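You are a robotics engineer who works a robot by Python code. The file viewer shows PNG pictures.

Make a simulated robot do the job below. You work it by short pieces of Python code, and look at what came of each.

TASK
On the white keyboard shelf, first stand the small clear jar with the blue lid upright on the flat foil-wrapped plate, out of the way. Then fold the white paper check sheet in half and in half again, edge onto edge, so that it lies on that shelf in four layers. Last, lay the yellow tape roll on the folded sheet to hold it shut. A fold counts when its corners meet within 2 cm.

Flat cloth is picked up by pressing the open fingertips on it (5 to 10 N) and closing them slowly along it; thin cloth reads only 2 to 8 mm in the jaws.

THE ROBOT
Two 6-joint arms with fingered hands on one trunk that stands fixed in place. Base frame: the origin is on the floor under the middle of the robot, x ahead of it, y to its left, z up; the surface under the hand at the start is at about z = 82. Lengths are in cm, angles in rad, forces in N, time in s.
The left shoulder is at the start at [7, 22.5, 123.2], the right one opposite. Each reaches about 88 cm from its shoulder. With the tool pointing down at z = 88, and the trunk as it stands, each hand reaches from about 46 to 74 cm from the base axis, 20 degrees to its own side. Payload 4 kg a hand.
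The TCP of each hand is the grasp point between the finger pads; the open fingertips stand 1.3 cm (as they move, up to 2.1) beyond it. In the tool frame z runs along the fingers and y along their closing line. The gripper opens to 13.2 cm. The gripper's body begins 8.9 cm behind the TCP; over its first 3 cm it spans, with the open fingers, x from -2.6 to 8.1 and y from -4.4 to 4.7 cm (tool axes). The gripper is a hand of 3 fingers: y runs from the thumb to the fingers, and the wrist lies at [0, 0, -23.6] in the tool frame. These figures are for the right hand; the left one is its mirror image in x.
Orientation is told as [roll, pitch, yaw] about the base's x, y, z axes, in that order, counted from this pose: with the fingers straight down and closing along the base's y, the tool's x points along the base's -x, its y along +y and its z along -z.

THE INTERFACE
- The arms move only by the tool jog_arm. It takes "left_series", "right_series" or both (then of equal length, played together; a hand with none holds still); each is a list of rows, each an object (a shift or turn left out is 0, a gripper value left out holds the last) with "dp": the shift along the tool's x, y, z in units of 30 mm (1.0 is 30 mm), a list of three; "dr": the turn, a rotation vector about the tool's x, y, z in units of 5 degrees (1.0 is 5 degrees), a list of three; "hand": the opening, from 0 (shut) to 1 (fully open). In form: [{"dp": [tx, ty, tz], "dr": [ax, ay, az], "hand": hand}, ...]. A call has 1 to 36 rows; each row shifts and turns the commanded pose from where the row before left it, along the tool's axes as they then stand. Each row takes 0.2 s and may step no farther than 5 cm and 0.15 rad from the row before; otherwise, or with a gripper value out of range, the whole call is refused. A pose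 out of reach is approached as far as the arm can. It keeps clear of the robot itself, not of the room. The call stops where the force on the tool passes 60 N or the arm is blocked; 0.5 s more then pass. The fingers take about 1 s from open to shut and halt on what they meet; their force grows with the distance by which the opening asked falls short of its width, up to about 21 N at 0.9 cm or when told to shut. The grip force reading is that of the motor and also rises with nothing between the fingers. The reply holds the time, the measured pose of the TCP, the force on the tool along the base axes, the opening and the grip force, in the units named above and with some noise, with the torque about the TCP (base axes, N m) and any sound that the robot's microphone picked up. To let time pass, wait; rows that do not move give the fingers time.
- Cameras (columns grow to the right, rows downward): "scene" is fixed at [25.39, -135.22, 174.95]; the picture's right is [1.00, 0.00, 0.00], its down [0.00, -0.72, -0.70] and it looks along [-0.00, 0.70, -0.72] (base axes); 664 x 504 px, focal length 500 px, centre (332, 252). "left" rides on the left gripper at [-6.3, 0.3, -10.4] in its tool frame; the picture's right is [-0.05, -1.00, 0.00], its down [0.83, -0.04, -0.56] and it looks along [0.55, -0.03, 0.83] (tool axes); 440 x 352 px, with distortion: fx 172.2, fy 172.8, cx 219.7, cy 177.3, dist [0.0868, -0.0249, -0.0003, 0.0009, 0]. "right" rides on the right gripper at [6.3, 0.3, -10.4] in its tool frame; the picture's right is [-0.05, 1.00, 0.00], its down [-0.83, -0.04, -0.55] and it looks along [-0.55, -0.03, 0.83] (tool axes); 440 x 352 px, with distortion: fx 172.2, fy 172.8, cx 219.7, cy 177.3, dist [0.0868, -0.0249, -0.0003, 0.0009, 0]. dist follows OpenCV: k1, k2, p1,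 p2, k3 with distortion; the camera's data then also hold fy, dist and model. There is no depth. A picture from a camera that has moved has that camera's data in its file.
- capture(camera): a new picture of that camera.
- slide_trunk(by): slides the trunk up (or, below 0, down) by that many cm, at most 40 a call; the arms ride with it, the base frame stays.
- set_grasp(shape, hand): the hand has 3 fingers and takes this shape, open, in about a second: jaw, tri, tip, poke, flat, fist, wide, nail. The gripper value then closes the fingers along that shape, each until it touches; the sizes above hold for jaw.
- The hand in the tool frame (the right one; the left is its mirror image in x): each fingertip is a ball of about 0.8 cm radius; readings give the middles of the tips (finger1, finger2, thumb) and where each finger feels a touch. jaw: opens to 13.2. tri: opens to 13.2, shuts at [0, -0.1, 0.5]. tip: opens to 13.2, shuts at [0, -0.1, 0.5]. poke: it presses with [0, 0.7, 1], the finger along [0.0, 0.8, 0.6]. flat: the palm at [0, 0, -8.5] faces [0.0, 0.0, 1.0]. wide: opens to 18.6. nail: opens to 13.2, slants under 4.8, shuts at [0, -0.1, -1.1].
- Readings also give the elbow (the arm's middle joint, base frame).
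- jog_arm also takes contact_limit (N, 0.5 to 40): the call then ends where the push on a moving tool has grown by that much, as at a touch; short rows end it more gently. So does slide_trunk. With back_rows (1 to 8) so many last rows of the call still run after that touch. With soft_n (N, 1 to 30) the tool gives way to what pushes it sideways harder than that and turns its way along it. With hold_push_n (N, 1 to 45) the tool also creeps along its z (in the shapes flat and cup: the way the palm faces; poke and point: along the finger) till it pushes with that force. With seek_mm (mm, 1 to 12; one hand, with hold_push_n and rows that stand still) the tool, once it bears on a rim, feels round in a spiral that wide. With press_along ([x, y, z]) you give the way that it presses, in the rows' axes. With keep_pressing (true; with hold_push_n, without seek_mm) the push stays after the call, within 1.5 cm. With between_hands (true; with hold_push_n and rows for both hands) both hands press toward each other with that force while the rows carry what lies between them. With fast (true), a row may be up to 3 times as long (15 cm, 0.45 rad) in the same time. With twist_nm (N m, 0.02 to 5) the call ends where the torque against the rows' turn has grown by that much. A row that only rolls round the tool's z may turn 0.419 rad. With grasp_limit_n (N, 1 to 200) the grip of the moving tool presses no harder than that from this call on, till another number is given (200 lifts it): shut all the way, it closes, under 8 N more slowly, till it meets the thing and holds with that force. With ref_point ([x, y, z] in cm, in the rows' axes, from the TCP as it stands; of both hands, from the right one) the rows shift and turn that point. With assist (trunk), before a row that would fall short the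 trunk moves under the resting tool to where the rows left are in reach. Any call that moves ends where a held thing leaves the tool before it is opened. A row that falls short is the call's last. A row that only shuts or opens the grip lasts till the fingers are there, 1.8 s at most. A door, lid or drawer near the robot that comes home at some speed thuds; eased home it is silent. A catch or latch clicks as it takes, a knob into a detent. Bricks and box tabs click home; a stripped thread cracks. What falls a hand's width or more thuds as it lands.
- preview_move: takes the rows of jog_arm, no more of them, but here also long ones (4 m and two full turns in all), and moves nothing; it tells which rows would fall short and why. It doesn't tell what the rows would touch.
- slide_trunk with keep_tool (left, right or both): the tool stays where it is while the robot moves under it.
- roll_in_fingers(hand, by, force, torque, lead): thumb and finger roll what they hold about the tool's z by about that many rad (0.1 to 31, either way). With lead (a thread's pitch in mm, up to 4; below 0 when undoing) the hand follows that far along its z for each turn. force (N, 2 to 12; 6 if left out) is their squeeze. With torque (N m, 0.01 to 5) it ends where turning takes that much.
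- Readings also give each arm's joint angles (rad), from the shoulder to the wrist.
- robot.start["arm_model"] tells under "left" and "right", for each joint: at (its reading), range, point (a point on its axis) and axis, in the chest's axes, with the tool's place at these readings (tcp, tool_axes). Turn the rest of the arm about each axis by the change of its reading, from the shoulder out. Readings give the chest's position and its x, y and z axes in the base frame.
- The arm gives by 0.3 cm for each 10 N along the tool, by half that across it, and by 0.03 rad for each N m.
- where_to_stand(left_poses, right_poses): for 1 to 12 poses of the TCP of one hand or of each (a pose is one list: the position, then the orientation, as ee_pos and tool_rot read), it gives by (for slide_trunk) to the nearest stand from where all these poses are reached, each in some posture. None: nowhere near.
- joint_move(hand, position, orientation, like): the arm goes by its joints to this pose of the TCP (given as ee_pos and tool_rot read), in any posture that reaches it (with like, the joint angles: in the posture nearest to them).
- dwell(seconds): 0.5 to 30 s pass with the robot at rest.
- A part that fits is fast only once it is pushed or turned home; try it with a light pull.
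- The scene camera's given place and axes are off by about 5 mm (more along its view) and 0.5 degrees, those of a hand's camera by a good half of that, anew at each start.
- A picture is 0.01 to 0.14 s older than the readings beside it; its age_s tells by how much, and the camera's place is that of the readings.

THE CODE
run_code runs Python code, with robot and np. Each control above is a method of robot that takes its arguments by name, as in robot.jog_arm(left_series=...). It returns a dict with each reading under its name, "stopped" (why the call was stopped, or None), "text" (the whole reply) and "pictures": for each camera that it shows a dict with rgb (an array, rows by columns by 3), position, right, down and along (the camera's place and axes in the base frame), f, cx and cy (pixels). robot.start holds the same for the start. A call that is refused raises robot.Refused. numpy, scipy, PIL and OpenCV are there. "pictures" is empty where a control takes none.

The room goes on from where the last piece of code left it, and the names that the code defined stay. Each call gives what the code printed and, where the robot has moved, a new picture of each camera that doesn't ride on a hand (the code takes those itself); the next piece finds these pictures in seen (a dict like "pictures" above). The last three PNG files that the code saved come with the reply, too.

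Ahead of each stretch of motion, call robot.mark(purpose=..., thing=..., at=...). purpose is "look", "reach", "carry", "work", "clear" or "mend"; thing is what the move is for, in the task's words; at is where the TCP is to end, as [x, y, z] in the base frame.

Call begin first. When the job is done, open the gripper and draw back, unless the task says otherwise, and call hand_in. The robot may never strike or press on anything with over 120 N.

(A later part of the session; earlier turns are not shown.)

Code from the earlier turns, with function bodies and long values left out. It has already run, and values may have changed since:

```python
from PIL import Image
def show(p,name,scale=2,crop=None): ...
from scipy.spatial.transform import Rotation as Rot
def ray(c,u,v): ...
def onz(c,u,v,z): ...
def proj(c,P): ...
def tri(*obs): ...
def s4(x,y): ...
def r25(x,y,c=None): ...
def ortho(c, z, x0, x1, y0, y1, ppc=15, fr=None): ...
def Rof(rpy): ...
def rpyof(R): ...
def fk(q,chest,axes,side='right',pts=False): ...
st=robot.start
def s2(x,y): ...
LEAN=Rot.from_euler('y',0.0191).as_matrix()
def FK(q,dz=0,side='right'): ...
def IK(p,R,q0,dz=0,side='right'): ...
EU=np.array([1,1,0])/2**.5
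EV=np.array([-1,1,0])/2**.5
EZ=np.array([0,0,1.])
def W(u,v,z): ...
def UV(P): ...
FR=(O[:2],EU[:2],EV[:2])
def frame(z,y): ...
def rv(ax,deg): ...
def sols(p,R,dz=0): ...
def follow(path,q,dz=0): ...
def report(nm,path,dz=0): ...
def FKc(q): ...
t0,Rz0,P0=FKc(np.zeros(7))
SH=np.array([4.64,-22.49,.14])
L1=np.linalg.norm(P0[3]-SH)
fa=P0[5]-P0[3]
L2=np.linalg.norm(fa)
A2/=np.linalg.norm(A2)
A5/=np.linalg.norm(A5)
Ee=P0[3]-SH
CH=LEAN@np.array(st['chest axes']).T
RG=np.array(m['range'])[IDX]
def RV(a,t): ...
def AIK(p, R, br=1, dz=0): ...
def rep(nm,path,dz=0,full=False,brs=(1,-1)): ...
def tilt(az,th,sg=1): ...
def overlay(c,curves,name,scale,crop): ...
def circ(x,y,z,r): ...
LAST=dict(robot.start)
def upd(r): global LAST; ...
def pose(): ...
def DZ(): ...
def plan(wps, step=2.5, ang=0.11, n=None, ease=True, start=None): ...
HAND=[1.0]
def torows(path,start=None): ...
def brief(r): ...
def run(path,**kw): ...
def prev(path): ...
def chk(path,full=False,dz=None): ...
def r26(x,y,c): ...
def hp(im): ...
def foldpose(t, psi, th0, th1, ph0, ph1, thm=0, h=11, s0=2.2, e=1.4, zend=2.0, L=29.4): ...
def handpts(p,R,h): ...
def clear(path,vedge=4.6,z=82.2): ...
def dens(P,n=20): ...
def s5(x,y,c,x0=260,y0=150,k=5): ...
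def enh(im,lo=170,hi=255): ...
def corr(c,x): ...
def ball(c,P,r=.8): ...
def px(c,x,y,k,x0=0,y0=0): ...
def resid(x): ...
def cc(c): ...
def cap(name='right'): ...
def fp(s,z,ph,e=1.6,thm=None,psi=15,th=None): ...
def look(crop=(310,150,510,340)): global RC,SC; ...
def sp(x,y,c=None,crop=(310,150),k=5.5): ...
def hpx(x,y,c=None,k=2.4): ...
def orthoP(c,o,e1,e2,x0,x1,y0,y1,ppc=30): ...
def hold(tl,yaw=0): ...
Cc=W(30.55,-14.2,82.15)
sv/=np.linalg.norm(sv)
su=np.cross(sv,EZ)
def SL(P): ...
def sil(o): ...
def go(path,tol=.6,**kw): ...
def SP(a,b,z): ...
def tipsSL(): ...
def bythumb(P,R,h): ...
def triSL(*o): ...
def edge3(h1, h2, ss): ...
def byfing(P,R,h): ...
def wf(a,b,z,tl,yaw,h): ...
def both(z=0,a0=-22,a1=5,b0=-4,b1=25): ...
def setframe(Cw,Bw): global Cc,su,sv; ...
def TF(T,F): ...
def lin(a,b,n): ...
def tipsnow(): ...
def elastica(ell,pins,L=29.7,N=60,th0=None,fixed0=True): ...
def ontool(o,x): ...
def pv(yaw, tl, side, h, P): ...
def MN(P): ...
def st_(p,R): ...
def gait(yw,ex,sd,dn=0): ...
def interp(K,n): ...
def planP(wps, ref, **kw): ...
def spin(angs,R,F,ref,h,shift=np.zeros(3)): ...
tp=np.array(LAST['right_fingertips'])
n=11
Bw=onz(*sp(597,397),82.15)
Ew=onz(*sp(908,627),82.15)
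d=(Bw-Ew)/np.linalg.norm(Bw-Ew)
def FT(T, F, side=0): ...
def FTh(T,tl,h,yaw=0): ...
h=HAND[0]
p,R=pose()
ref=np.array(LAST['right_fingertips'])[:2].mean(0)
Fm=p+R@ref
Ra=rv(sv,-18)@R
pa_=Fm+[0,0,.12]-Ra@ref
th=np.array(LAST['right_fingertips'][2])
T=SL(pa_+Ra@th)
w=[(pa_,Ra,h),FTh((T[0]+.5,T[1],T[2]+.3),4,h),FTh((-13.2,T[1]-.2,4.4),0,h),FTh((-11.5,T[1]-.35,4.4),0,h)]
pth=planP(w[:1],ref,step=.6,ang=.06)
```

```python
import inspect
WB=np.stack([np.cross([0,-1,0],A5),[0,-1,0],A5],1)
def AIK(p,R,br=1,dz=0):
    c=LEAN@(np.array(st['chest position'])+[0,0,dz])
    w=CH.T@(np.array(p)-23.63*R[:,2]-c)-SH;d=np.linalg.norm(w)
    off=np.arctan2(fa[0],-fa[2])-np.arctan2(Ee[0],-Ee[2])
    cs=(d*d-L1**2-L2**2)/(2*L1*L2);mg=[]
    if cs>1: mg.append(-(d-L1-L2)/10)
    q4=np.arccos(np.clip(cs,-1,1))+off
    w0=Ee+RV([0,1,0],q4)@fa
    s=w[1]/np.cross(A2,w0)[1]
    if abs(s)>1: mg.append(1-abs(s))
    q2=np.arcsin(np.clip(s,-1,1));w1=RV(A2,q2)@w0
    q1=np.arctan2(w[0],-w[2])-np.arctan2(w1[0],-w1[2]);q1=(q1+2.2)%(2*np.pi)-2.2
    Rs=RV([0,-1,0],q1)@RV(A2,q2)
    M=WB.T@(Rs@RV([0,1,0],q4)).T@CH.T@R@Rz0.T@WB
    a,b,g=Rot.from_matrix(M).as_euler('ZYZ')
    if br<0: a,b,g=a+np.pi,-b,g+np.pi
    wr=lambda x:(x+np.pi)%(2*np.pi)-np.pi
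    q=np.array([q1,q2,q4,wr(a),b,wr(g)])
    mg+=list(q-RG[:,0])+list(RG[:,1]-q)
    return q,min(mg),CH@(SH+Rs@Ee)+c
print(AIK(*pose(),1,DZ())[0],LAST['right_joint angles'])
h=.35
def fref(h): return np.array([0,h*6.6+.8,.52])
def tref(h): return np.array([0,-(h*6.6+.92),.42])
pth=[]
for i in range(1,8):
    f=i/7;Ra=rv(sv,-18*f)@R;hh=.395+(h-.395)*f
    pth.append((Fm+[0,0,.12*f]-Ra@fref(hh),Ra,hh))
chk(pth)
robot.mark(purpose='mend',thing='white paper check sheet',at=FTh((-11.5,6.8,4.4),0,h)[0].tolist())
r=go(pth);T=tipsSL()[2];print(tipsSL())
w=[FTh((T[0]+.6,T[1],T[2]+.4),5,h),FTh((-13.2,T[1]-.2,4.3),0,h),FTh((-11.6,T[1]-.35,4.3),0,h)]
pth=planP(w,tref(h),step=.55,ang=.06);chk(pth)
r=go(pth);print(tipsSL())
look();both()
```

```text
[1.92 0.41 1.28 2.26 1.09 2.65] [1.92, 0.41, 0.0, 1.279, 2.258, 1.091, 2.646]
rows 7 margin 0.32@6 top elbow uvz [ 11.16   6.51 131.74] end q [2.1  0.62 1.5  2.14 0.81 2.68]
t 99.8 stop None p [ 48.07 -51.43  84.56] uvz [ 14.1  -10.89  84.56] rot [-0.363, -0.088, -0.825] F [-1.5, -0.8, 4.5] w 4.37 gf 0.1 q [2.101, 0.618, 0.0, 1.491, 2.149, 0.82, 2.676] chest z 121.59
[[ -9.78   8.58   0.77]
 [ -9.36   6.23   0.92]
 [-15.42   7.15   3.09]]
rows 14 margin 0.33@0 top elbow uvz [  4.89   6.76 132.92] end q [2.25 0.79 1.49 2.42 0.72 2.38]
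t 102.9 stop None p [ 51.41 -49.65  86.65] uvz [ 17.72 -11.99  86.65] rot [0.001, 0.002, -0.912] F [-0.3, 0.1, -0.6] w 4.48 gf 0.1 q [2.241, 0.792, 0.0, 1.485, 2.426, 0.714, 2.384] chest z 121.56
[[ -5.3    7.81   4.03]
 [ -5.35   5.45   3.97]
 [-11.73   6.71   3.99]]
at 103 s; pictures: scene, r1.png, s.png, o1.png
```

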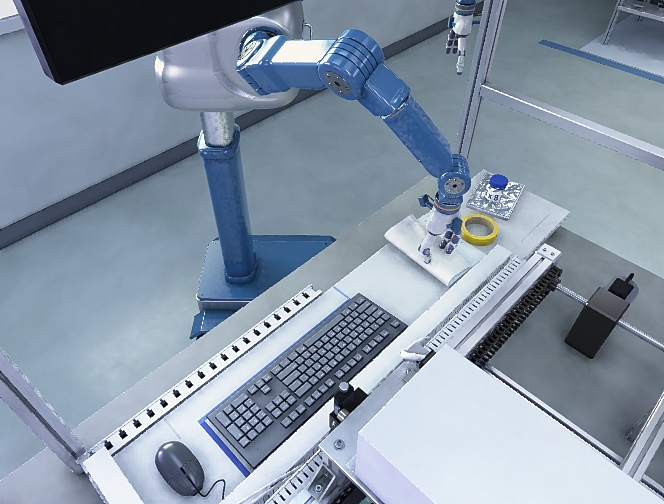

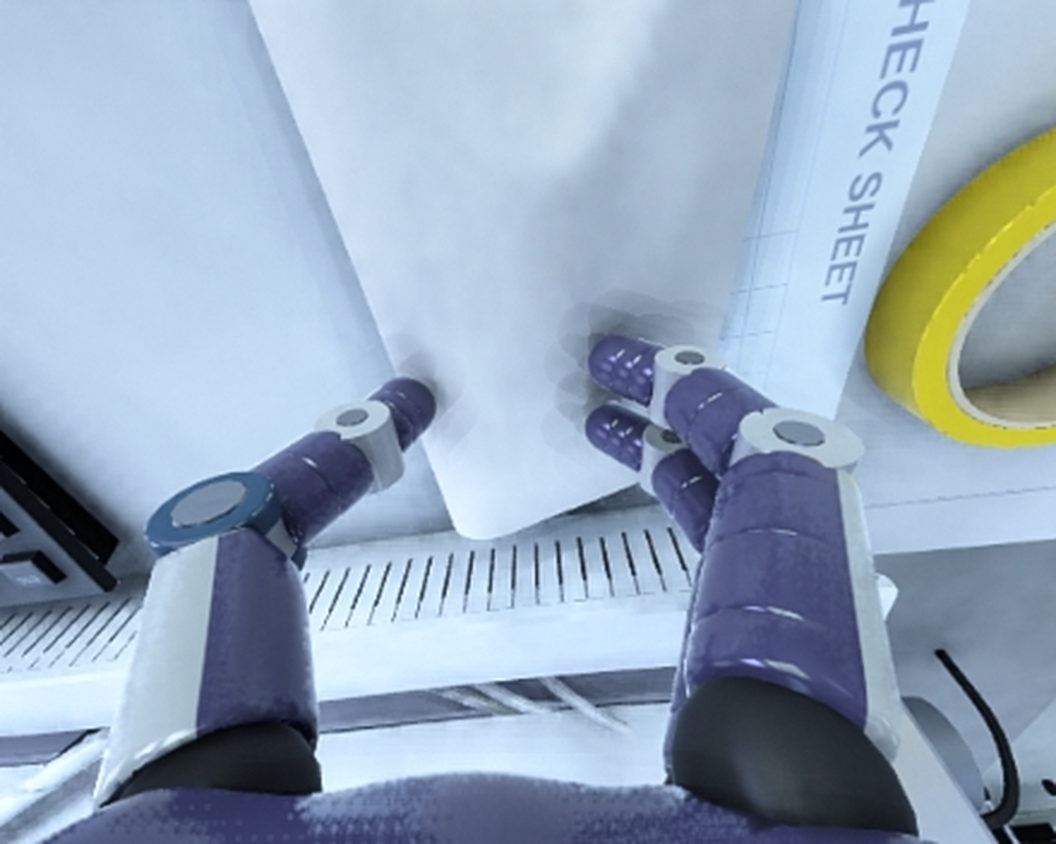

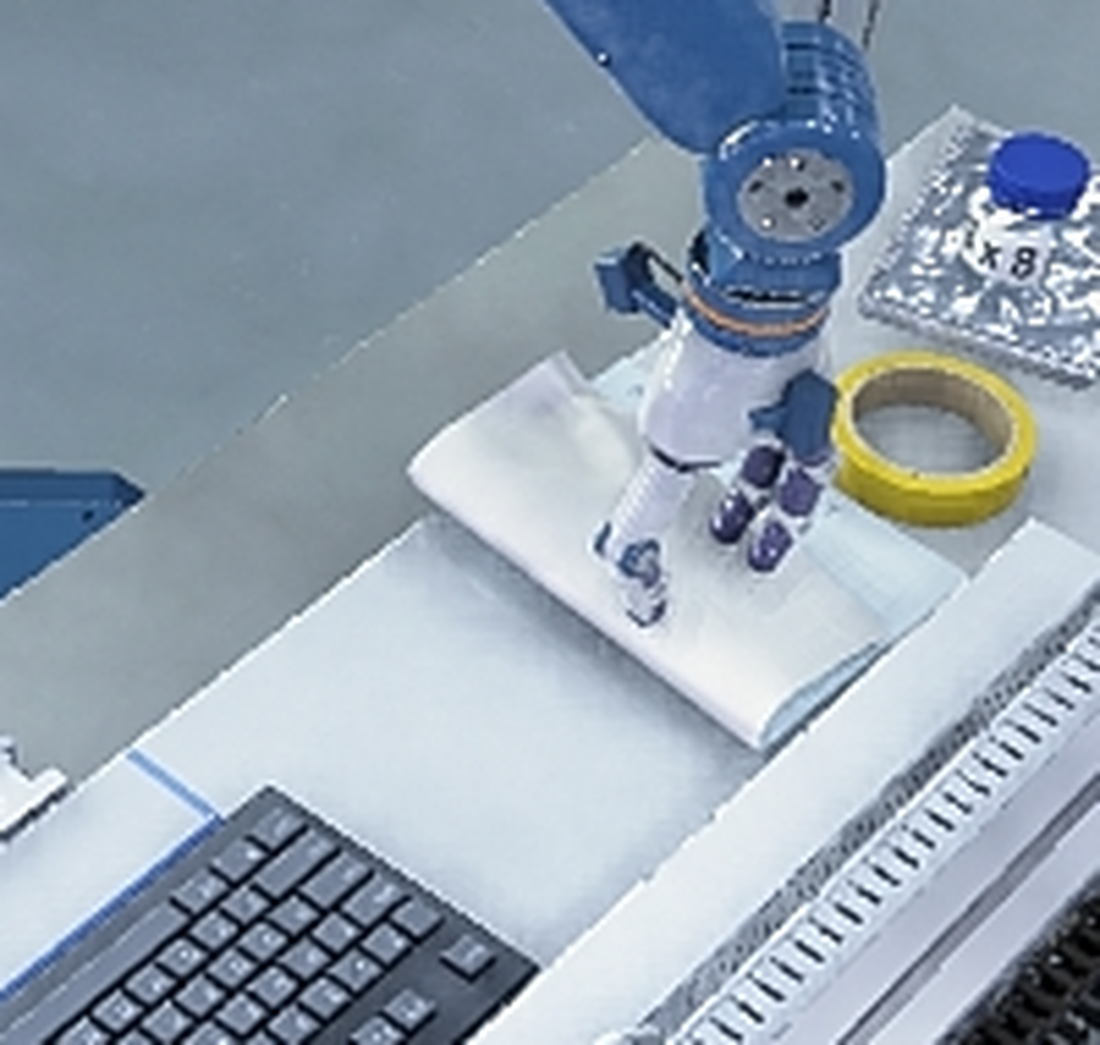

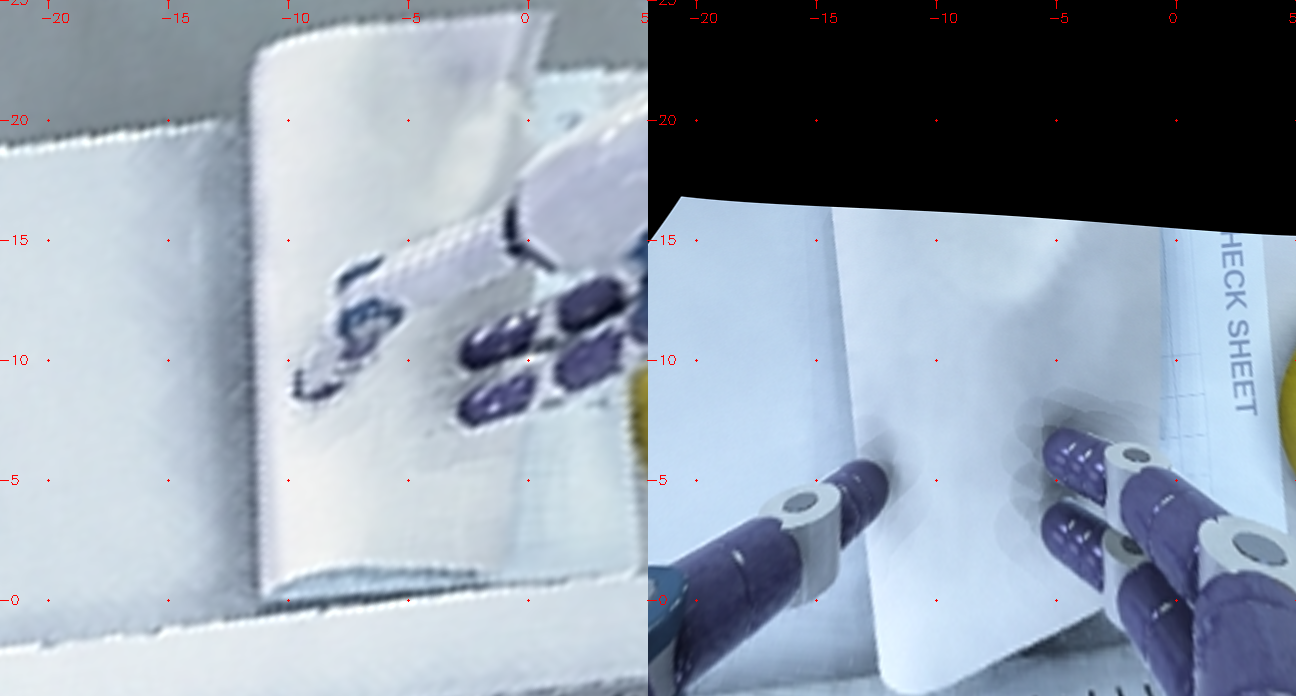

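```python
Cw=onz(*sp(968,578),82.15);E1=onz(*hpx(968,0),82.15);E2=onz(*hpx(838,412),82.15);print(UV(Cw),UV(E1),UV(E2))
d=(E1-E2)/np.linalg.norm(E1-E2);C0=E2+d*((Cw-E2)@d);setframe(C0,C0+21*d)
T=tipsSL()[2];print(tipsSL())
p,R=pose()
pth=plan([(p+3.3*su,R)],step=.5);chk(pth)
robot.mark(purpose='mend',thing='white paper check sheet',at=(p+5*su).tolist())
r=go(pth);print(tipsSL())
look();both()
```

```text
[ 29.93 -18.97  82.15] [30.63 -4.88 82.15] [ 30.36 -17.02  82.15]
len 21.0 angle -1.3 [ 30.31 -18.98  82.15] [30.78  2.02 82.15]
[[ -9.49   7.54   4.03]
 [ -9.77   5.19   3.97]
 [-16.     7.05   3.99]]
rows 9 margin 0.29@8 top elbow uvz [  8.55   6.7  132.89] end q [2.18 0.68 1.43 2.57 0.7  2.35]
t 105.1 stop None p [ 53.63 -47.29  86.64] uvz [ 20.96 -11.89  86.64] rot [0.001, 0.002, -0.912] F [-0.1, 0.3, 0.6] w 4.48 gf 0.1 q [2.189, 0.682, 0.0, 1.445, 2.56, 0.7, 2.354] chest z 121.56
[[ -6.25   7.71   4.02]
 [ -6.53   5.37   3.96]
 [-12.76   7.23   3.98]]
at 105 s; pictures: scene, r1.png, s.png, o1.png
```

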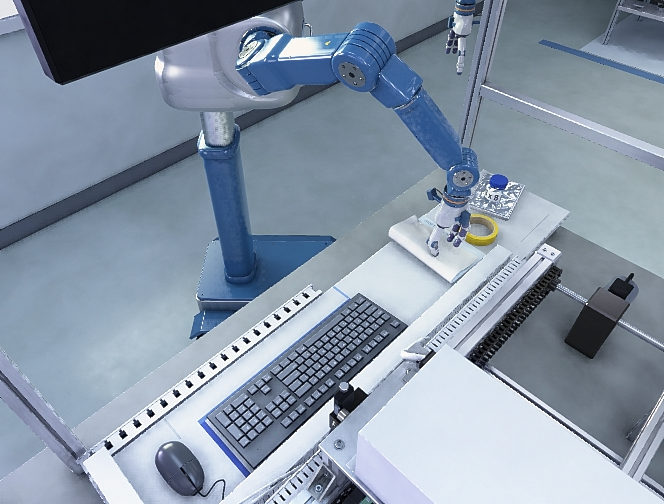

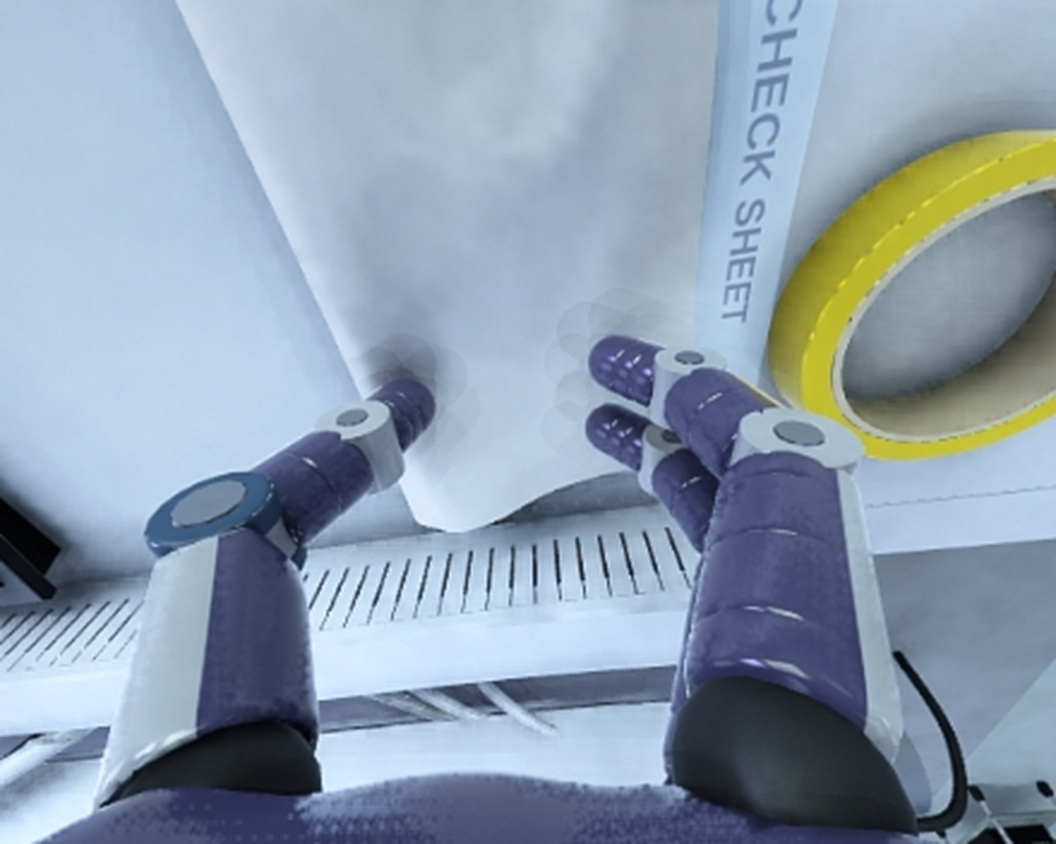

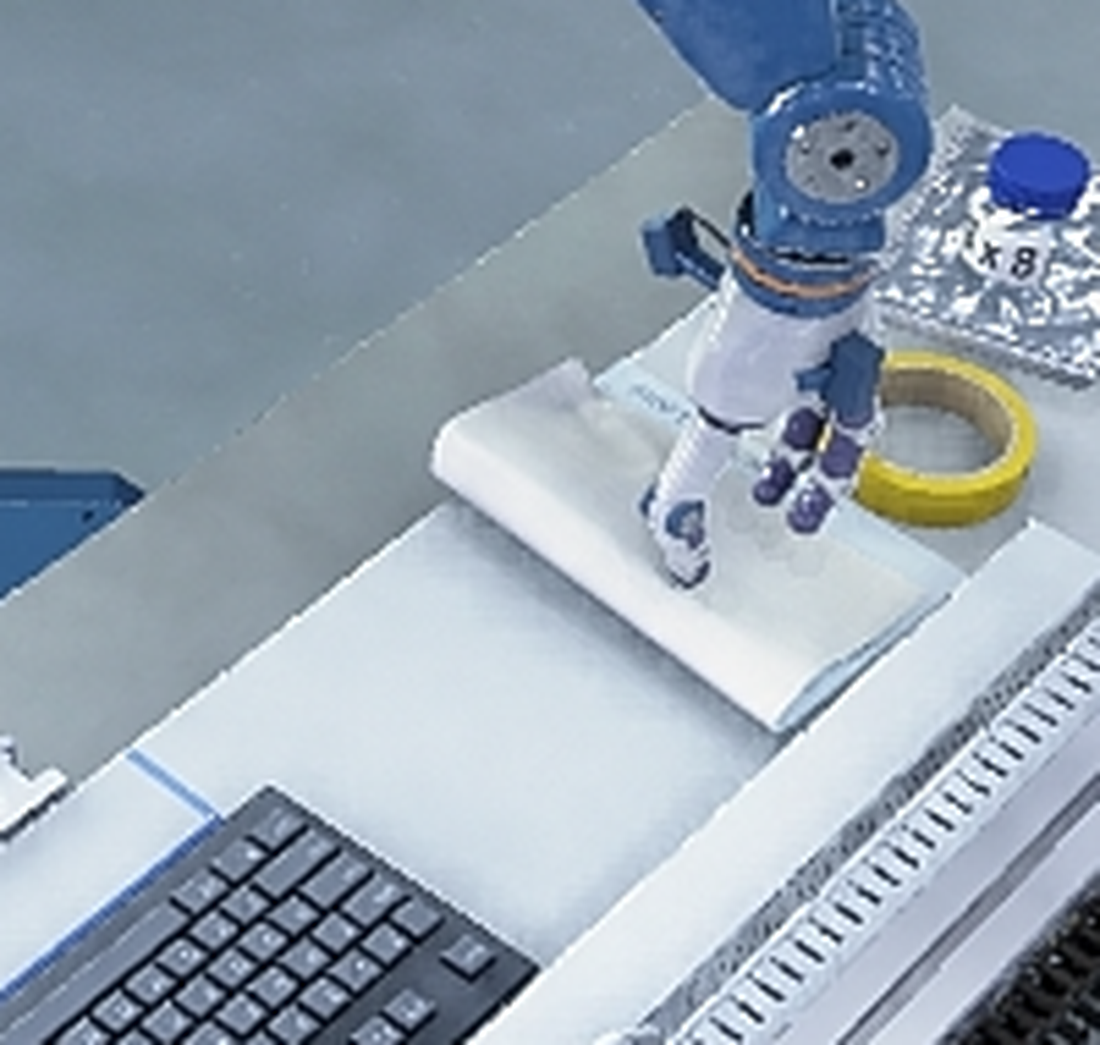

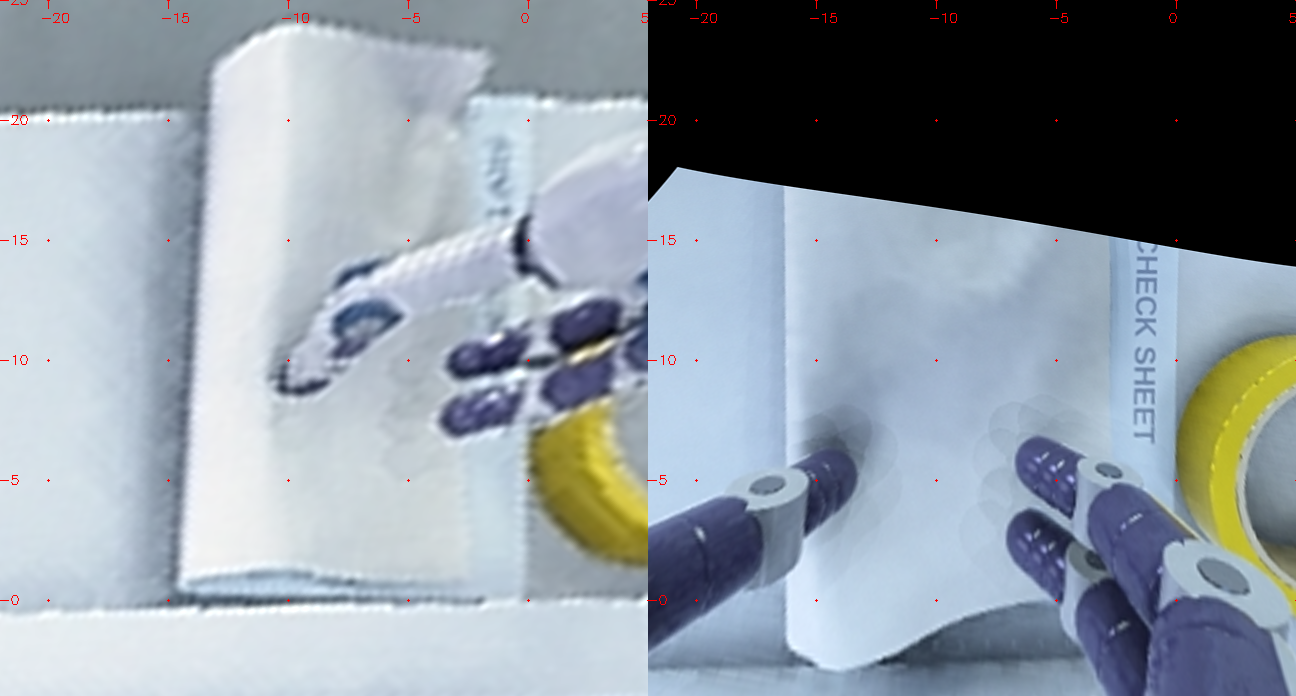

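```python
look(); 
try:
    both(0,-20,6,-3,24)
except Exception as e: print('both',e)
print(tipsSL(), HAND)
```

```text
[[ -6.25   7.71   4.02]
 [ -6.53   5.37   3.96]
 [-12.76   7.23   3.98]] [0.35]
at 105 s; pictures: r1.png, s.png, o1.png
```

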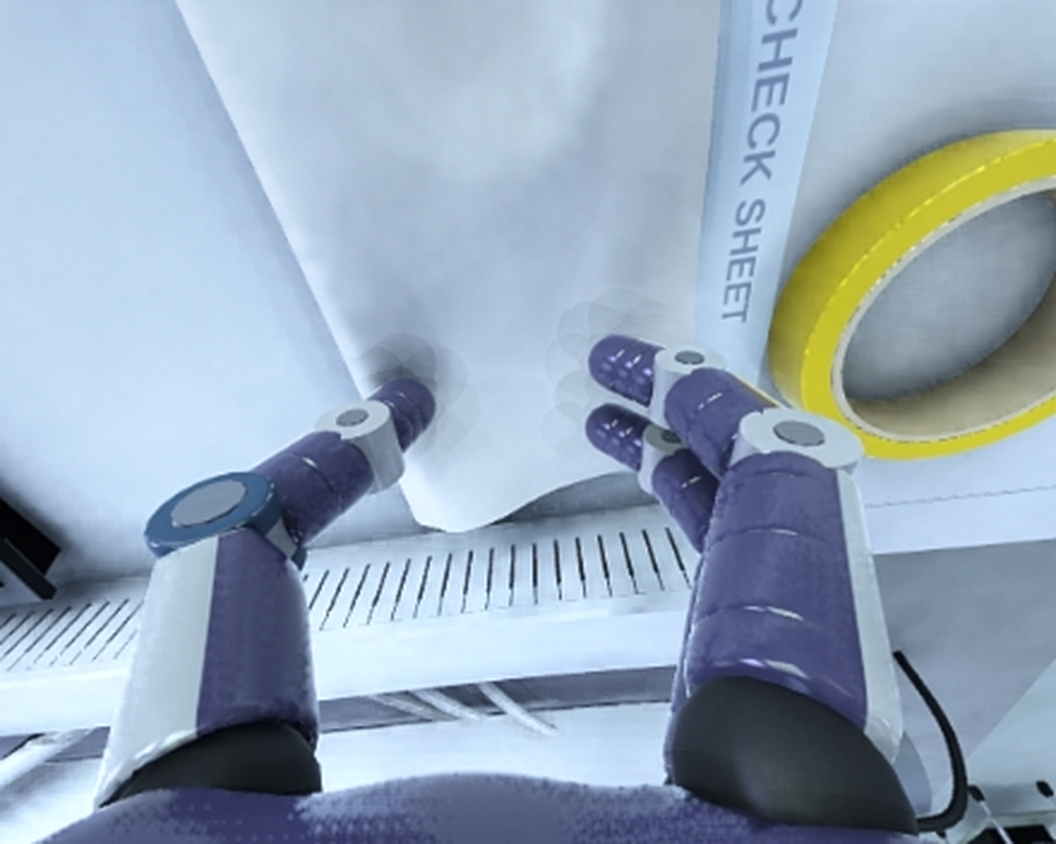

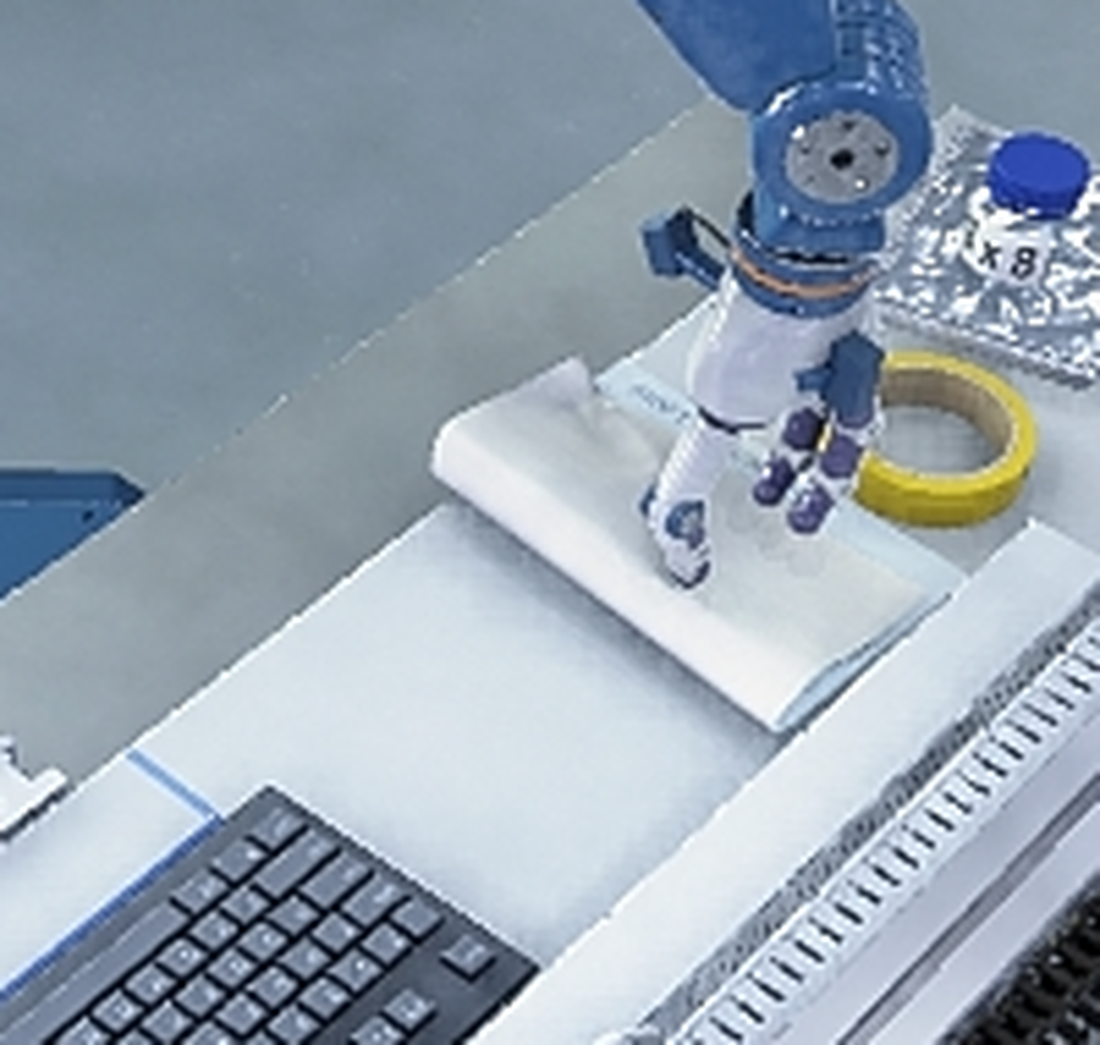

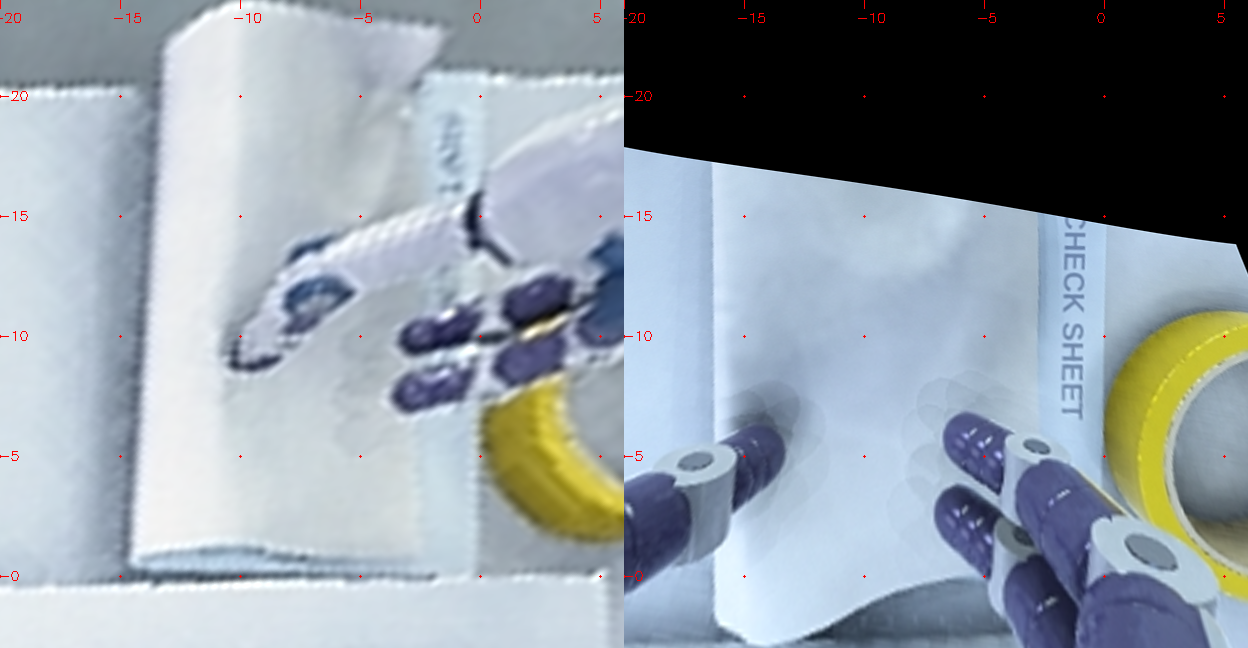

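```python
w=FTh((-10.3,7.0,3.7),0,.35)
robot.mark(purpose='work',thing='white paper check sheet',at=list(np.round(w[0],1)))
path=plan([w],step=.6);chk(path)
r=go(path);print(tipsSL());look();both(0,-20,6,-3,24)
```

```text
rows 6 margin 0.21@5 top elbow uvz [  8.79   6.74 132.95] end q [2.14 0.61 1.41 2.65 0.69 2.23]
t 107.1 stop None p [ 55.56 -45.33  86.34] uvz [ 23.71 -11.87  86.34] rot [0.001, 0.004, -0.802] F [-0.5, -0.3, 0.1] w 4.48 gf 0.0 q [2.133, 0.597, 0.0, 1.396, 2.677, 0.693, 2.215] chest z 121.56
[[ -3.62   8.14   3.72]
 [ -3.63   5.78   3.66]
 [-10.03   6.95   3.68]]
at 107 s; pictures: scene, r1.png, s.png, o1.png
```

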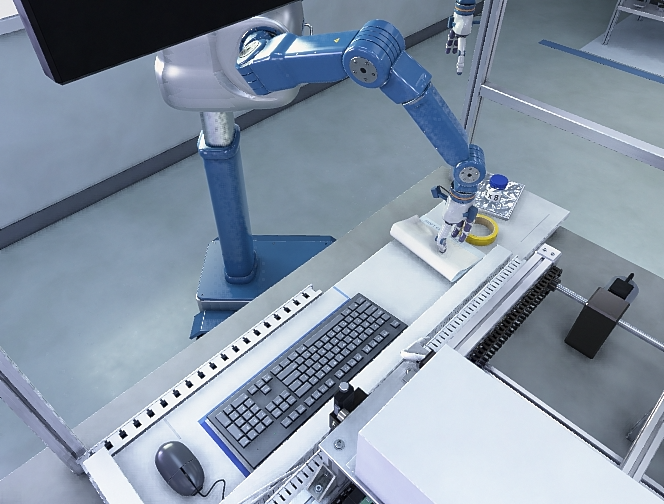

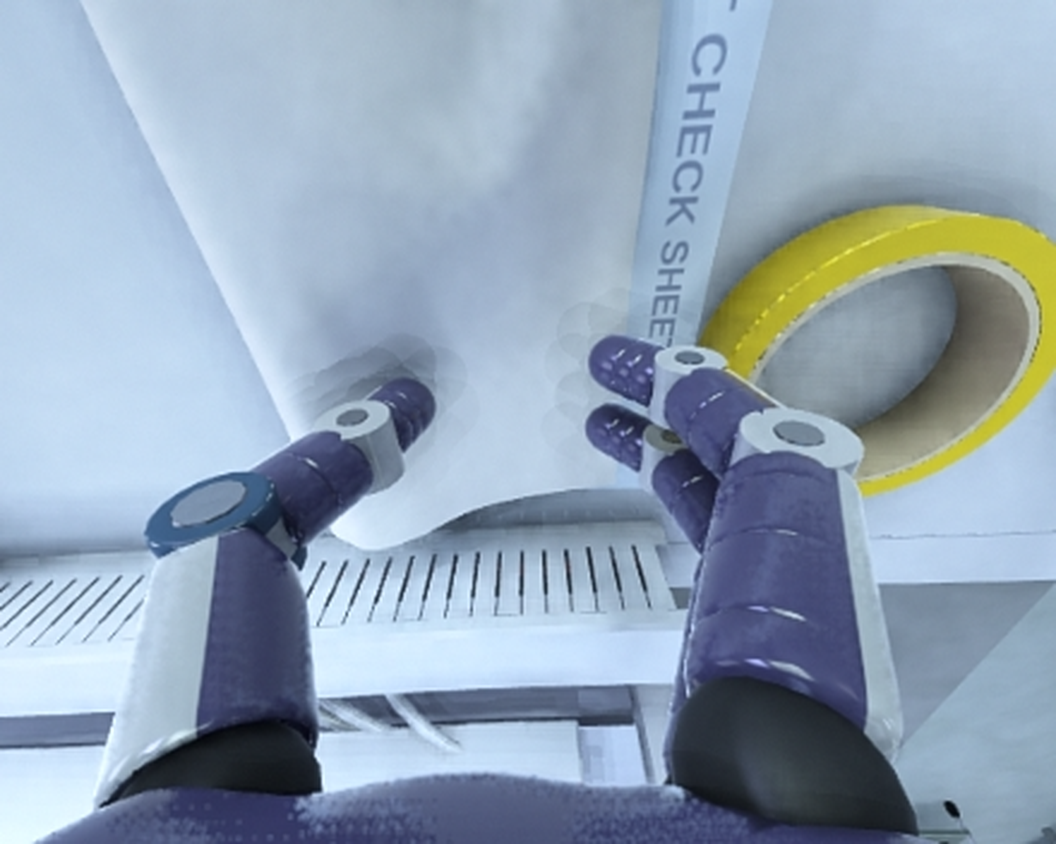

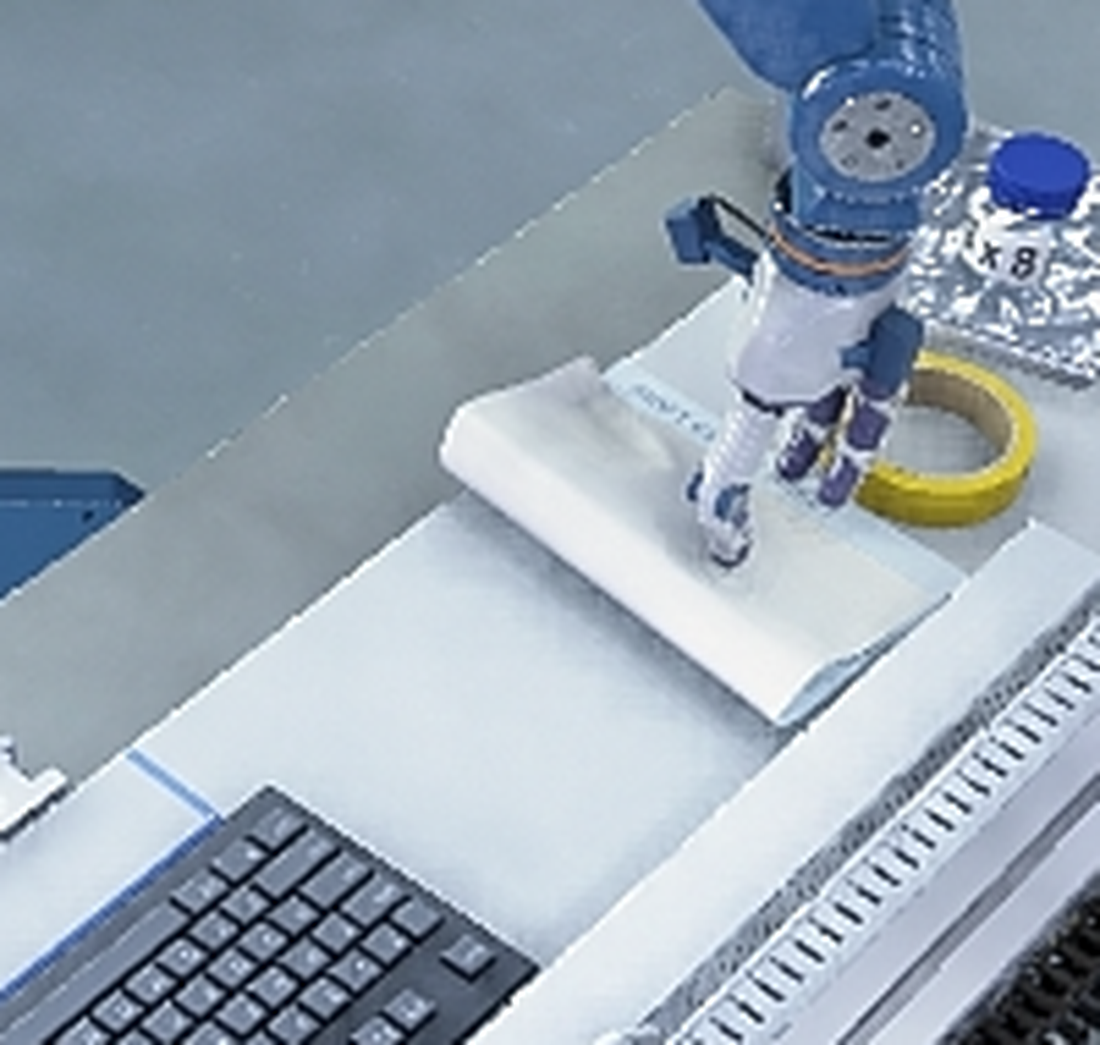

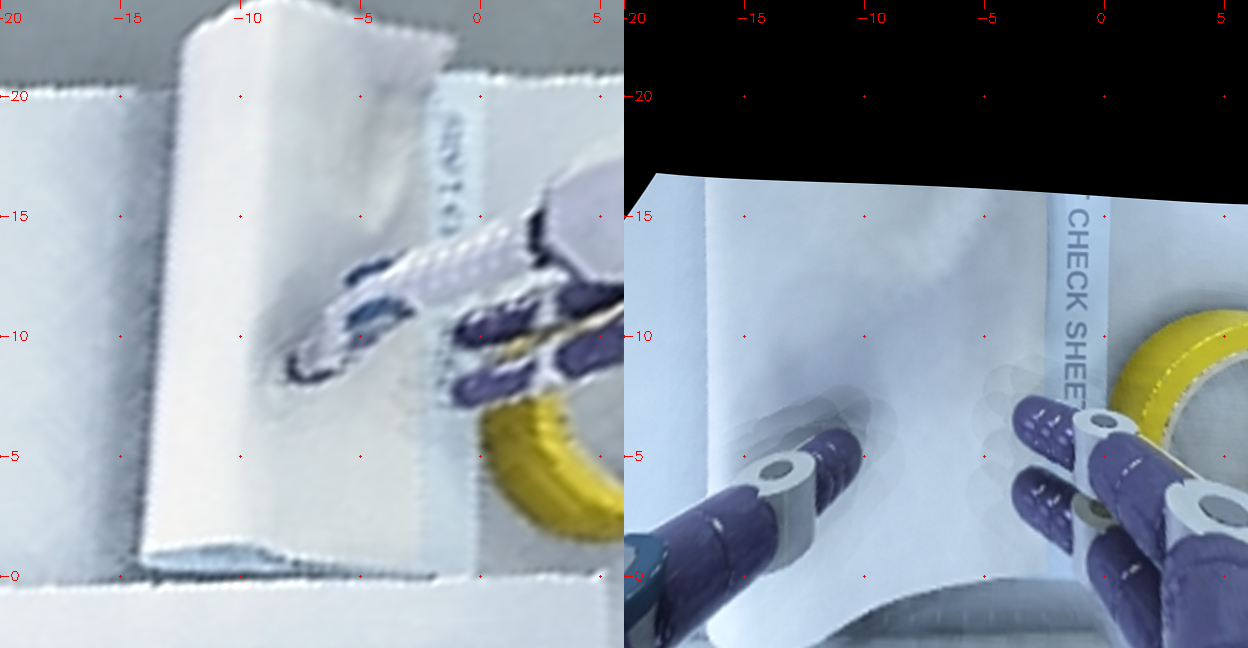

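```python
w1=FT((-9.9,7,2.9),(-5.4,7,2.0));w2=FT((-9.7,7,1.65),(-5.7,7,1.0))
robot.mark(purpose='work',thing='white paper check sheet',at=list(np.round(w2[0],1)))
path=plan([w1,w2],step=.6,ang=.06);chk(path)
r=go(path);print(tipsSL());look();both(0,-20,6,-3,24)
```

```text
rows 7 margin 0.20@0 top elbow uvz [ 11.94   6.92 132.55] end q [2.03 0.51 1.32 2.63 0.75 2.3 ]
t 109.1 stop None p [ 55.06 -45.87  83.75] uvz [ 22.97 -11.9   83.75] rot [-0.139, -0.005, -0.808] F [-0.8, 0.5, 0.6] w 2.22 gf 0.1 q [2.023, 0.511, 0.0, 1.319, 2.628, 0.747, 2.311] chest z 121.56
[[-5.67  8.08  0.85]
 [-5.75  5.67  0.79]
 [-9.5   6.9   1.46]]
at 109 s; pictures: scene, r1.png, s.png, o1.png
```

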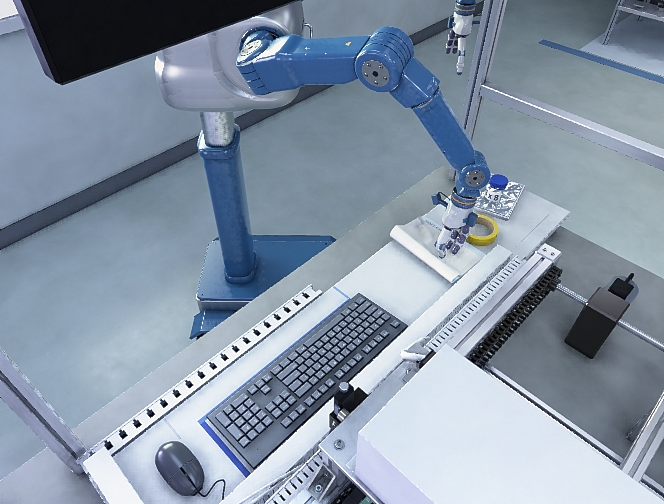

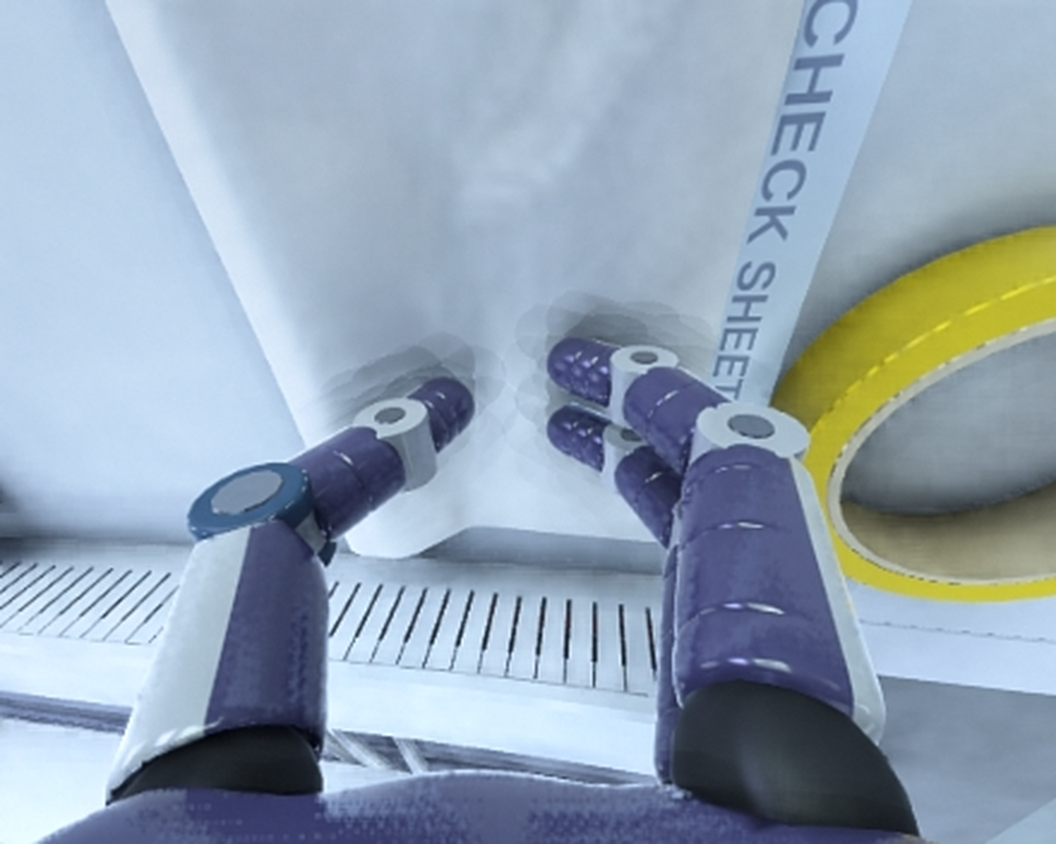

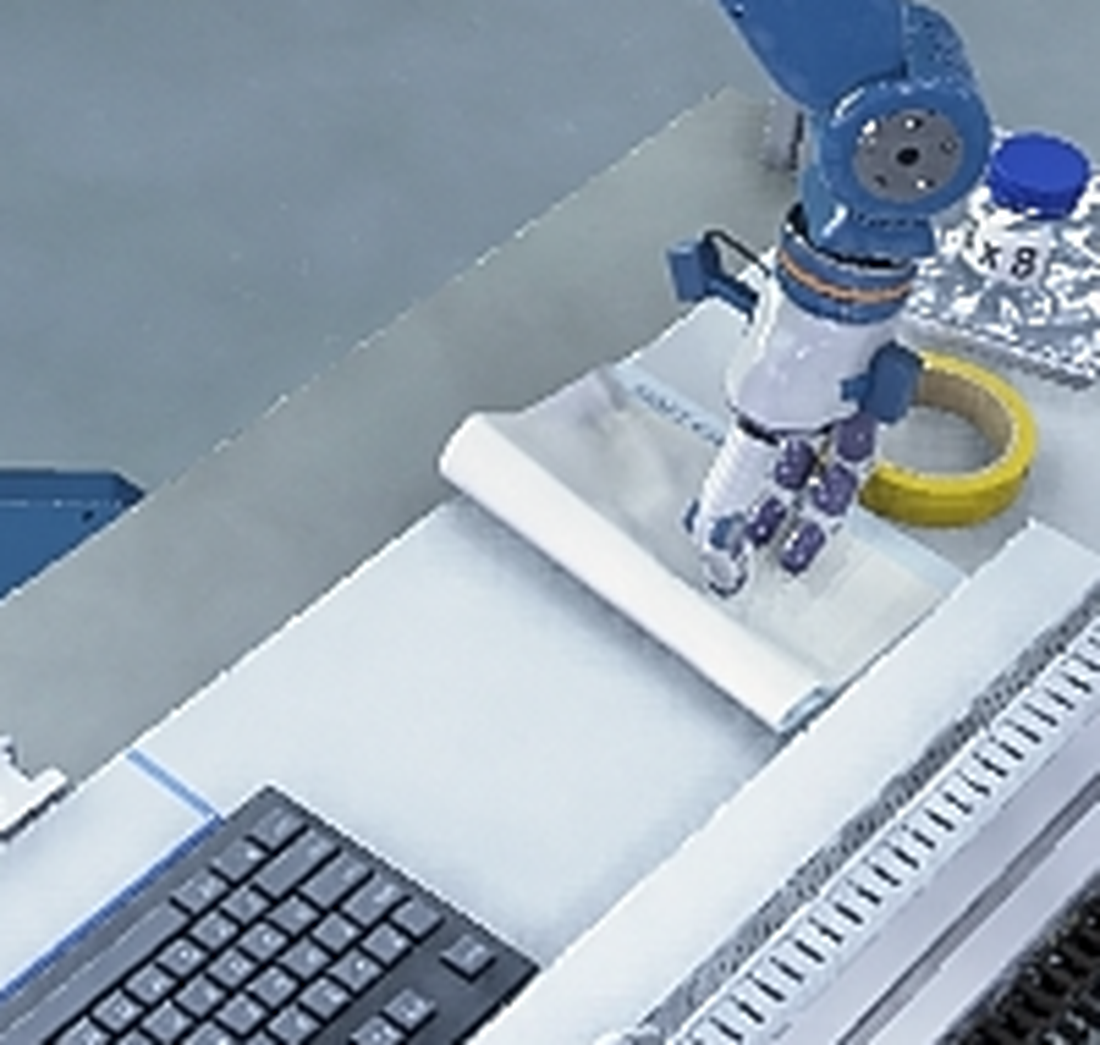

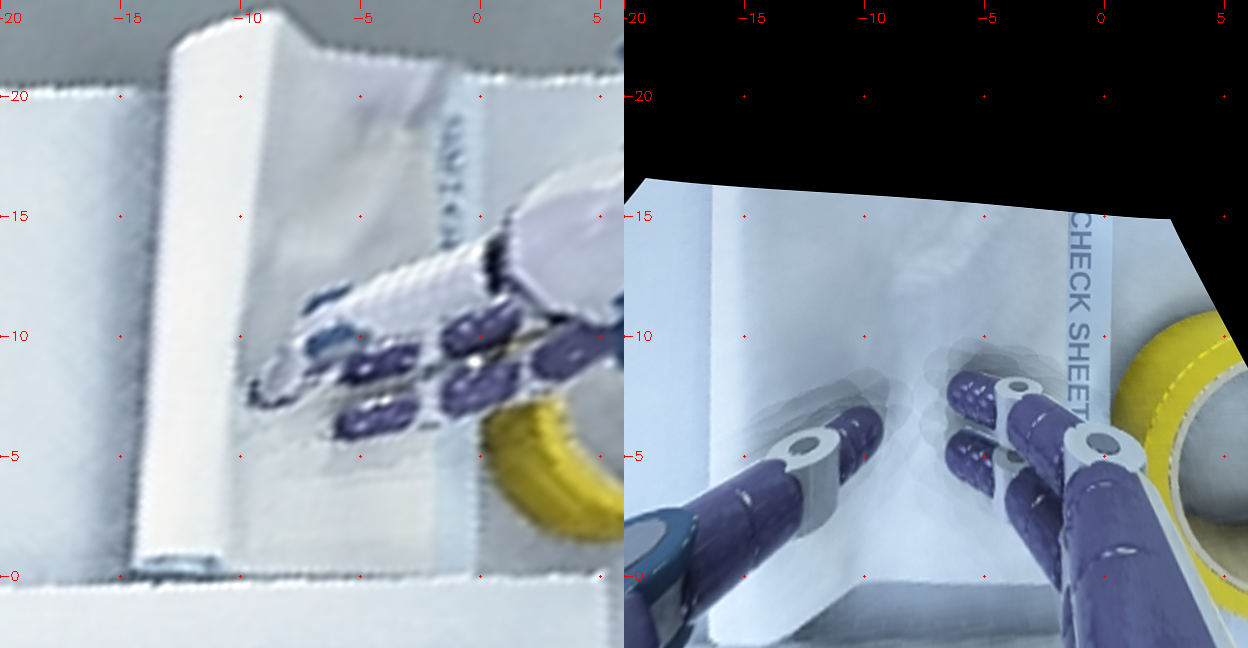

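```python
p,R=pose();tgt=p+1.5*su-0.15*sv
robot.mark(purpose='work',thing='white paper check sheet',at=list(np.round(tgt,1)))
path=plan([(tgt,R,HAND[0])],step=.35);chk(path)
r=go(path,hold_push_n=1,press_along=list(R.T@(-EZ)));print(r['text'][:300]);print(tipsSL());look();both(0,-20,6,-3,24)
```

```text
rows 6 margin 0.18@5 top elbow uvz [ 15.19   6.88 130.38] end q [1.99 0.47 1.27 2.68 0.76 2.3 ]
t 110.9 stop None p [ 56.05 -44.9   83.76] uvz [ 24.36 -11.91  83.76] rot [-0.141, -0.003, -0.808] F [0.0, -0.2, -0.1] w 2.28 gf 0.0 q [1.998, 0.471, 0.0, 1.281, 2.677, 0.761, 2.299] chest z 121.56
time: 110.9
left_ee_pos: [65.84, 22.48, 102.21]
left_tool_rot: [0.001, 0.003, -0.002]
left_force: [-0.3, -0.7, -0.1]
left_moment: [-0.02, -0.02, -0.02]
left_gripper_width: 13.22
left_grasp_force: 0.1
left_shape: jaw
left_fingertips: [[-1.16, 7.42, 0.53], [1.18, 7.47, 0.56], [0.04, -7.56, 0.45]]
left
[[-4.28  8.09  0.86]
 [-4.31  5.68  0.88]
 [-8.12  6.92  1.47]]
at 111 s; pictures: scene, r1.png, s.png, o1.png
```

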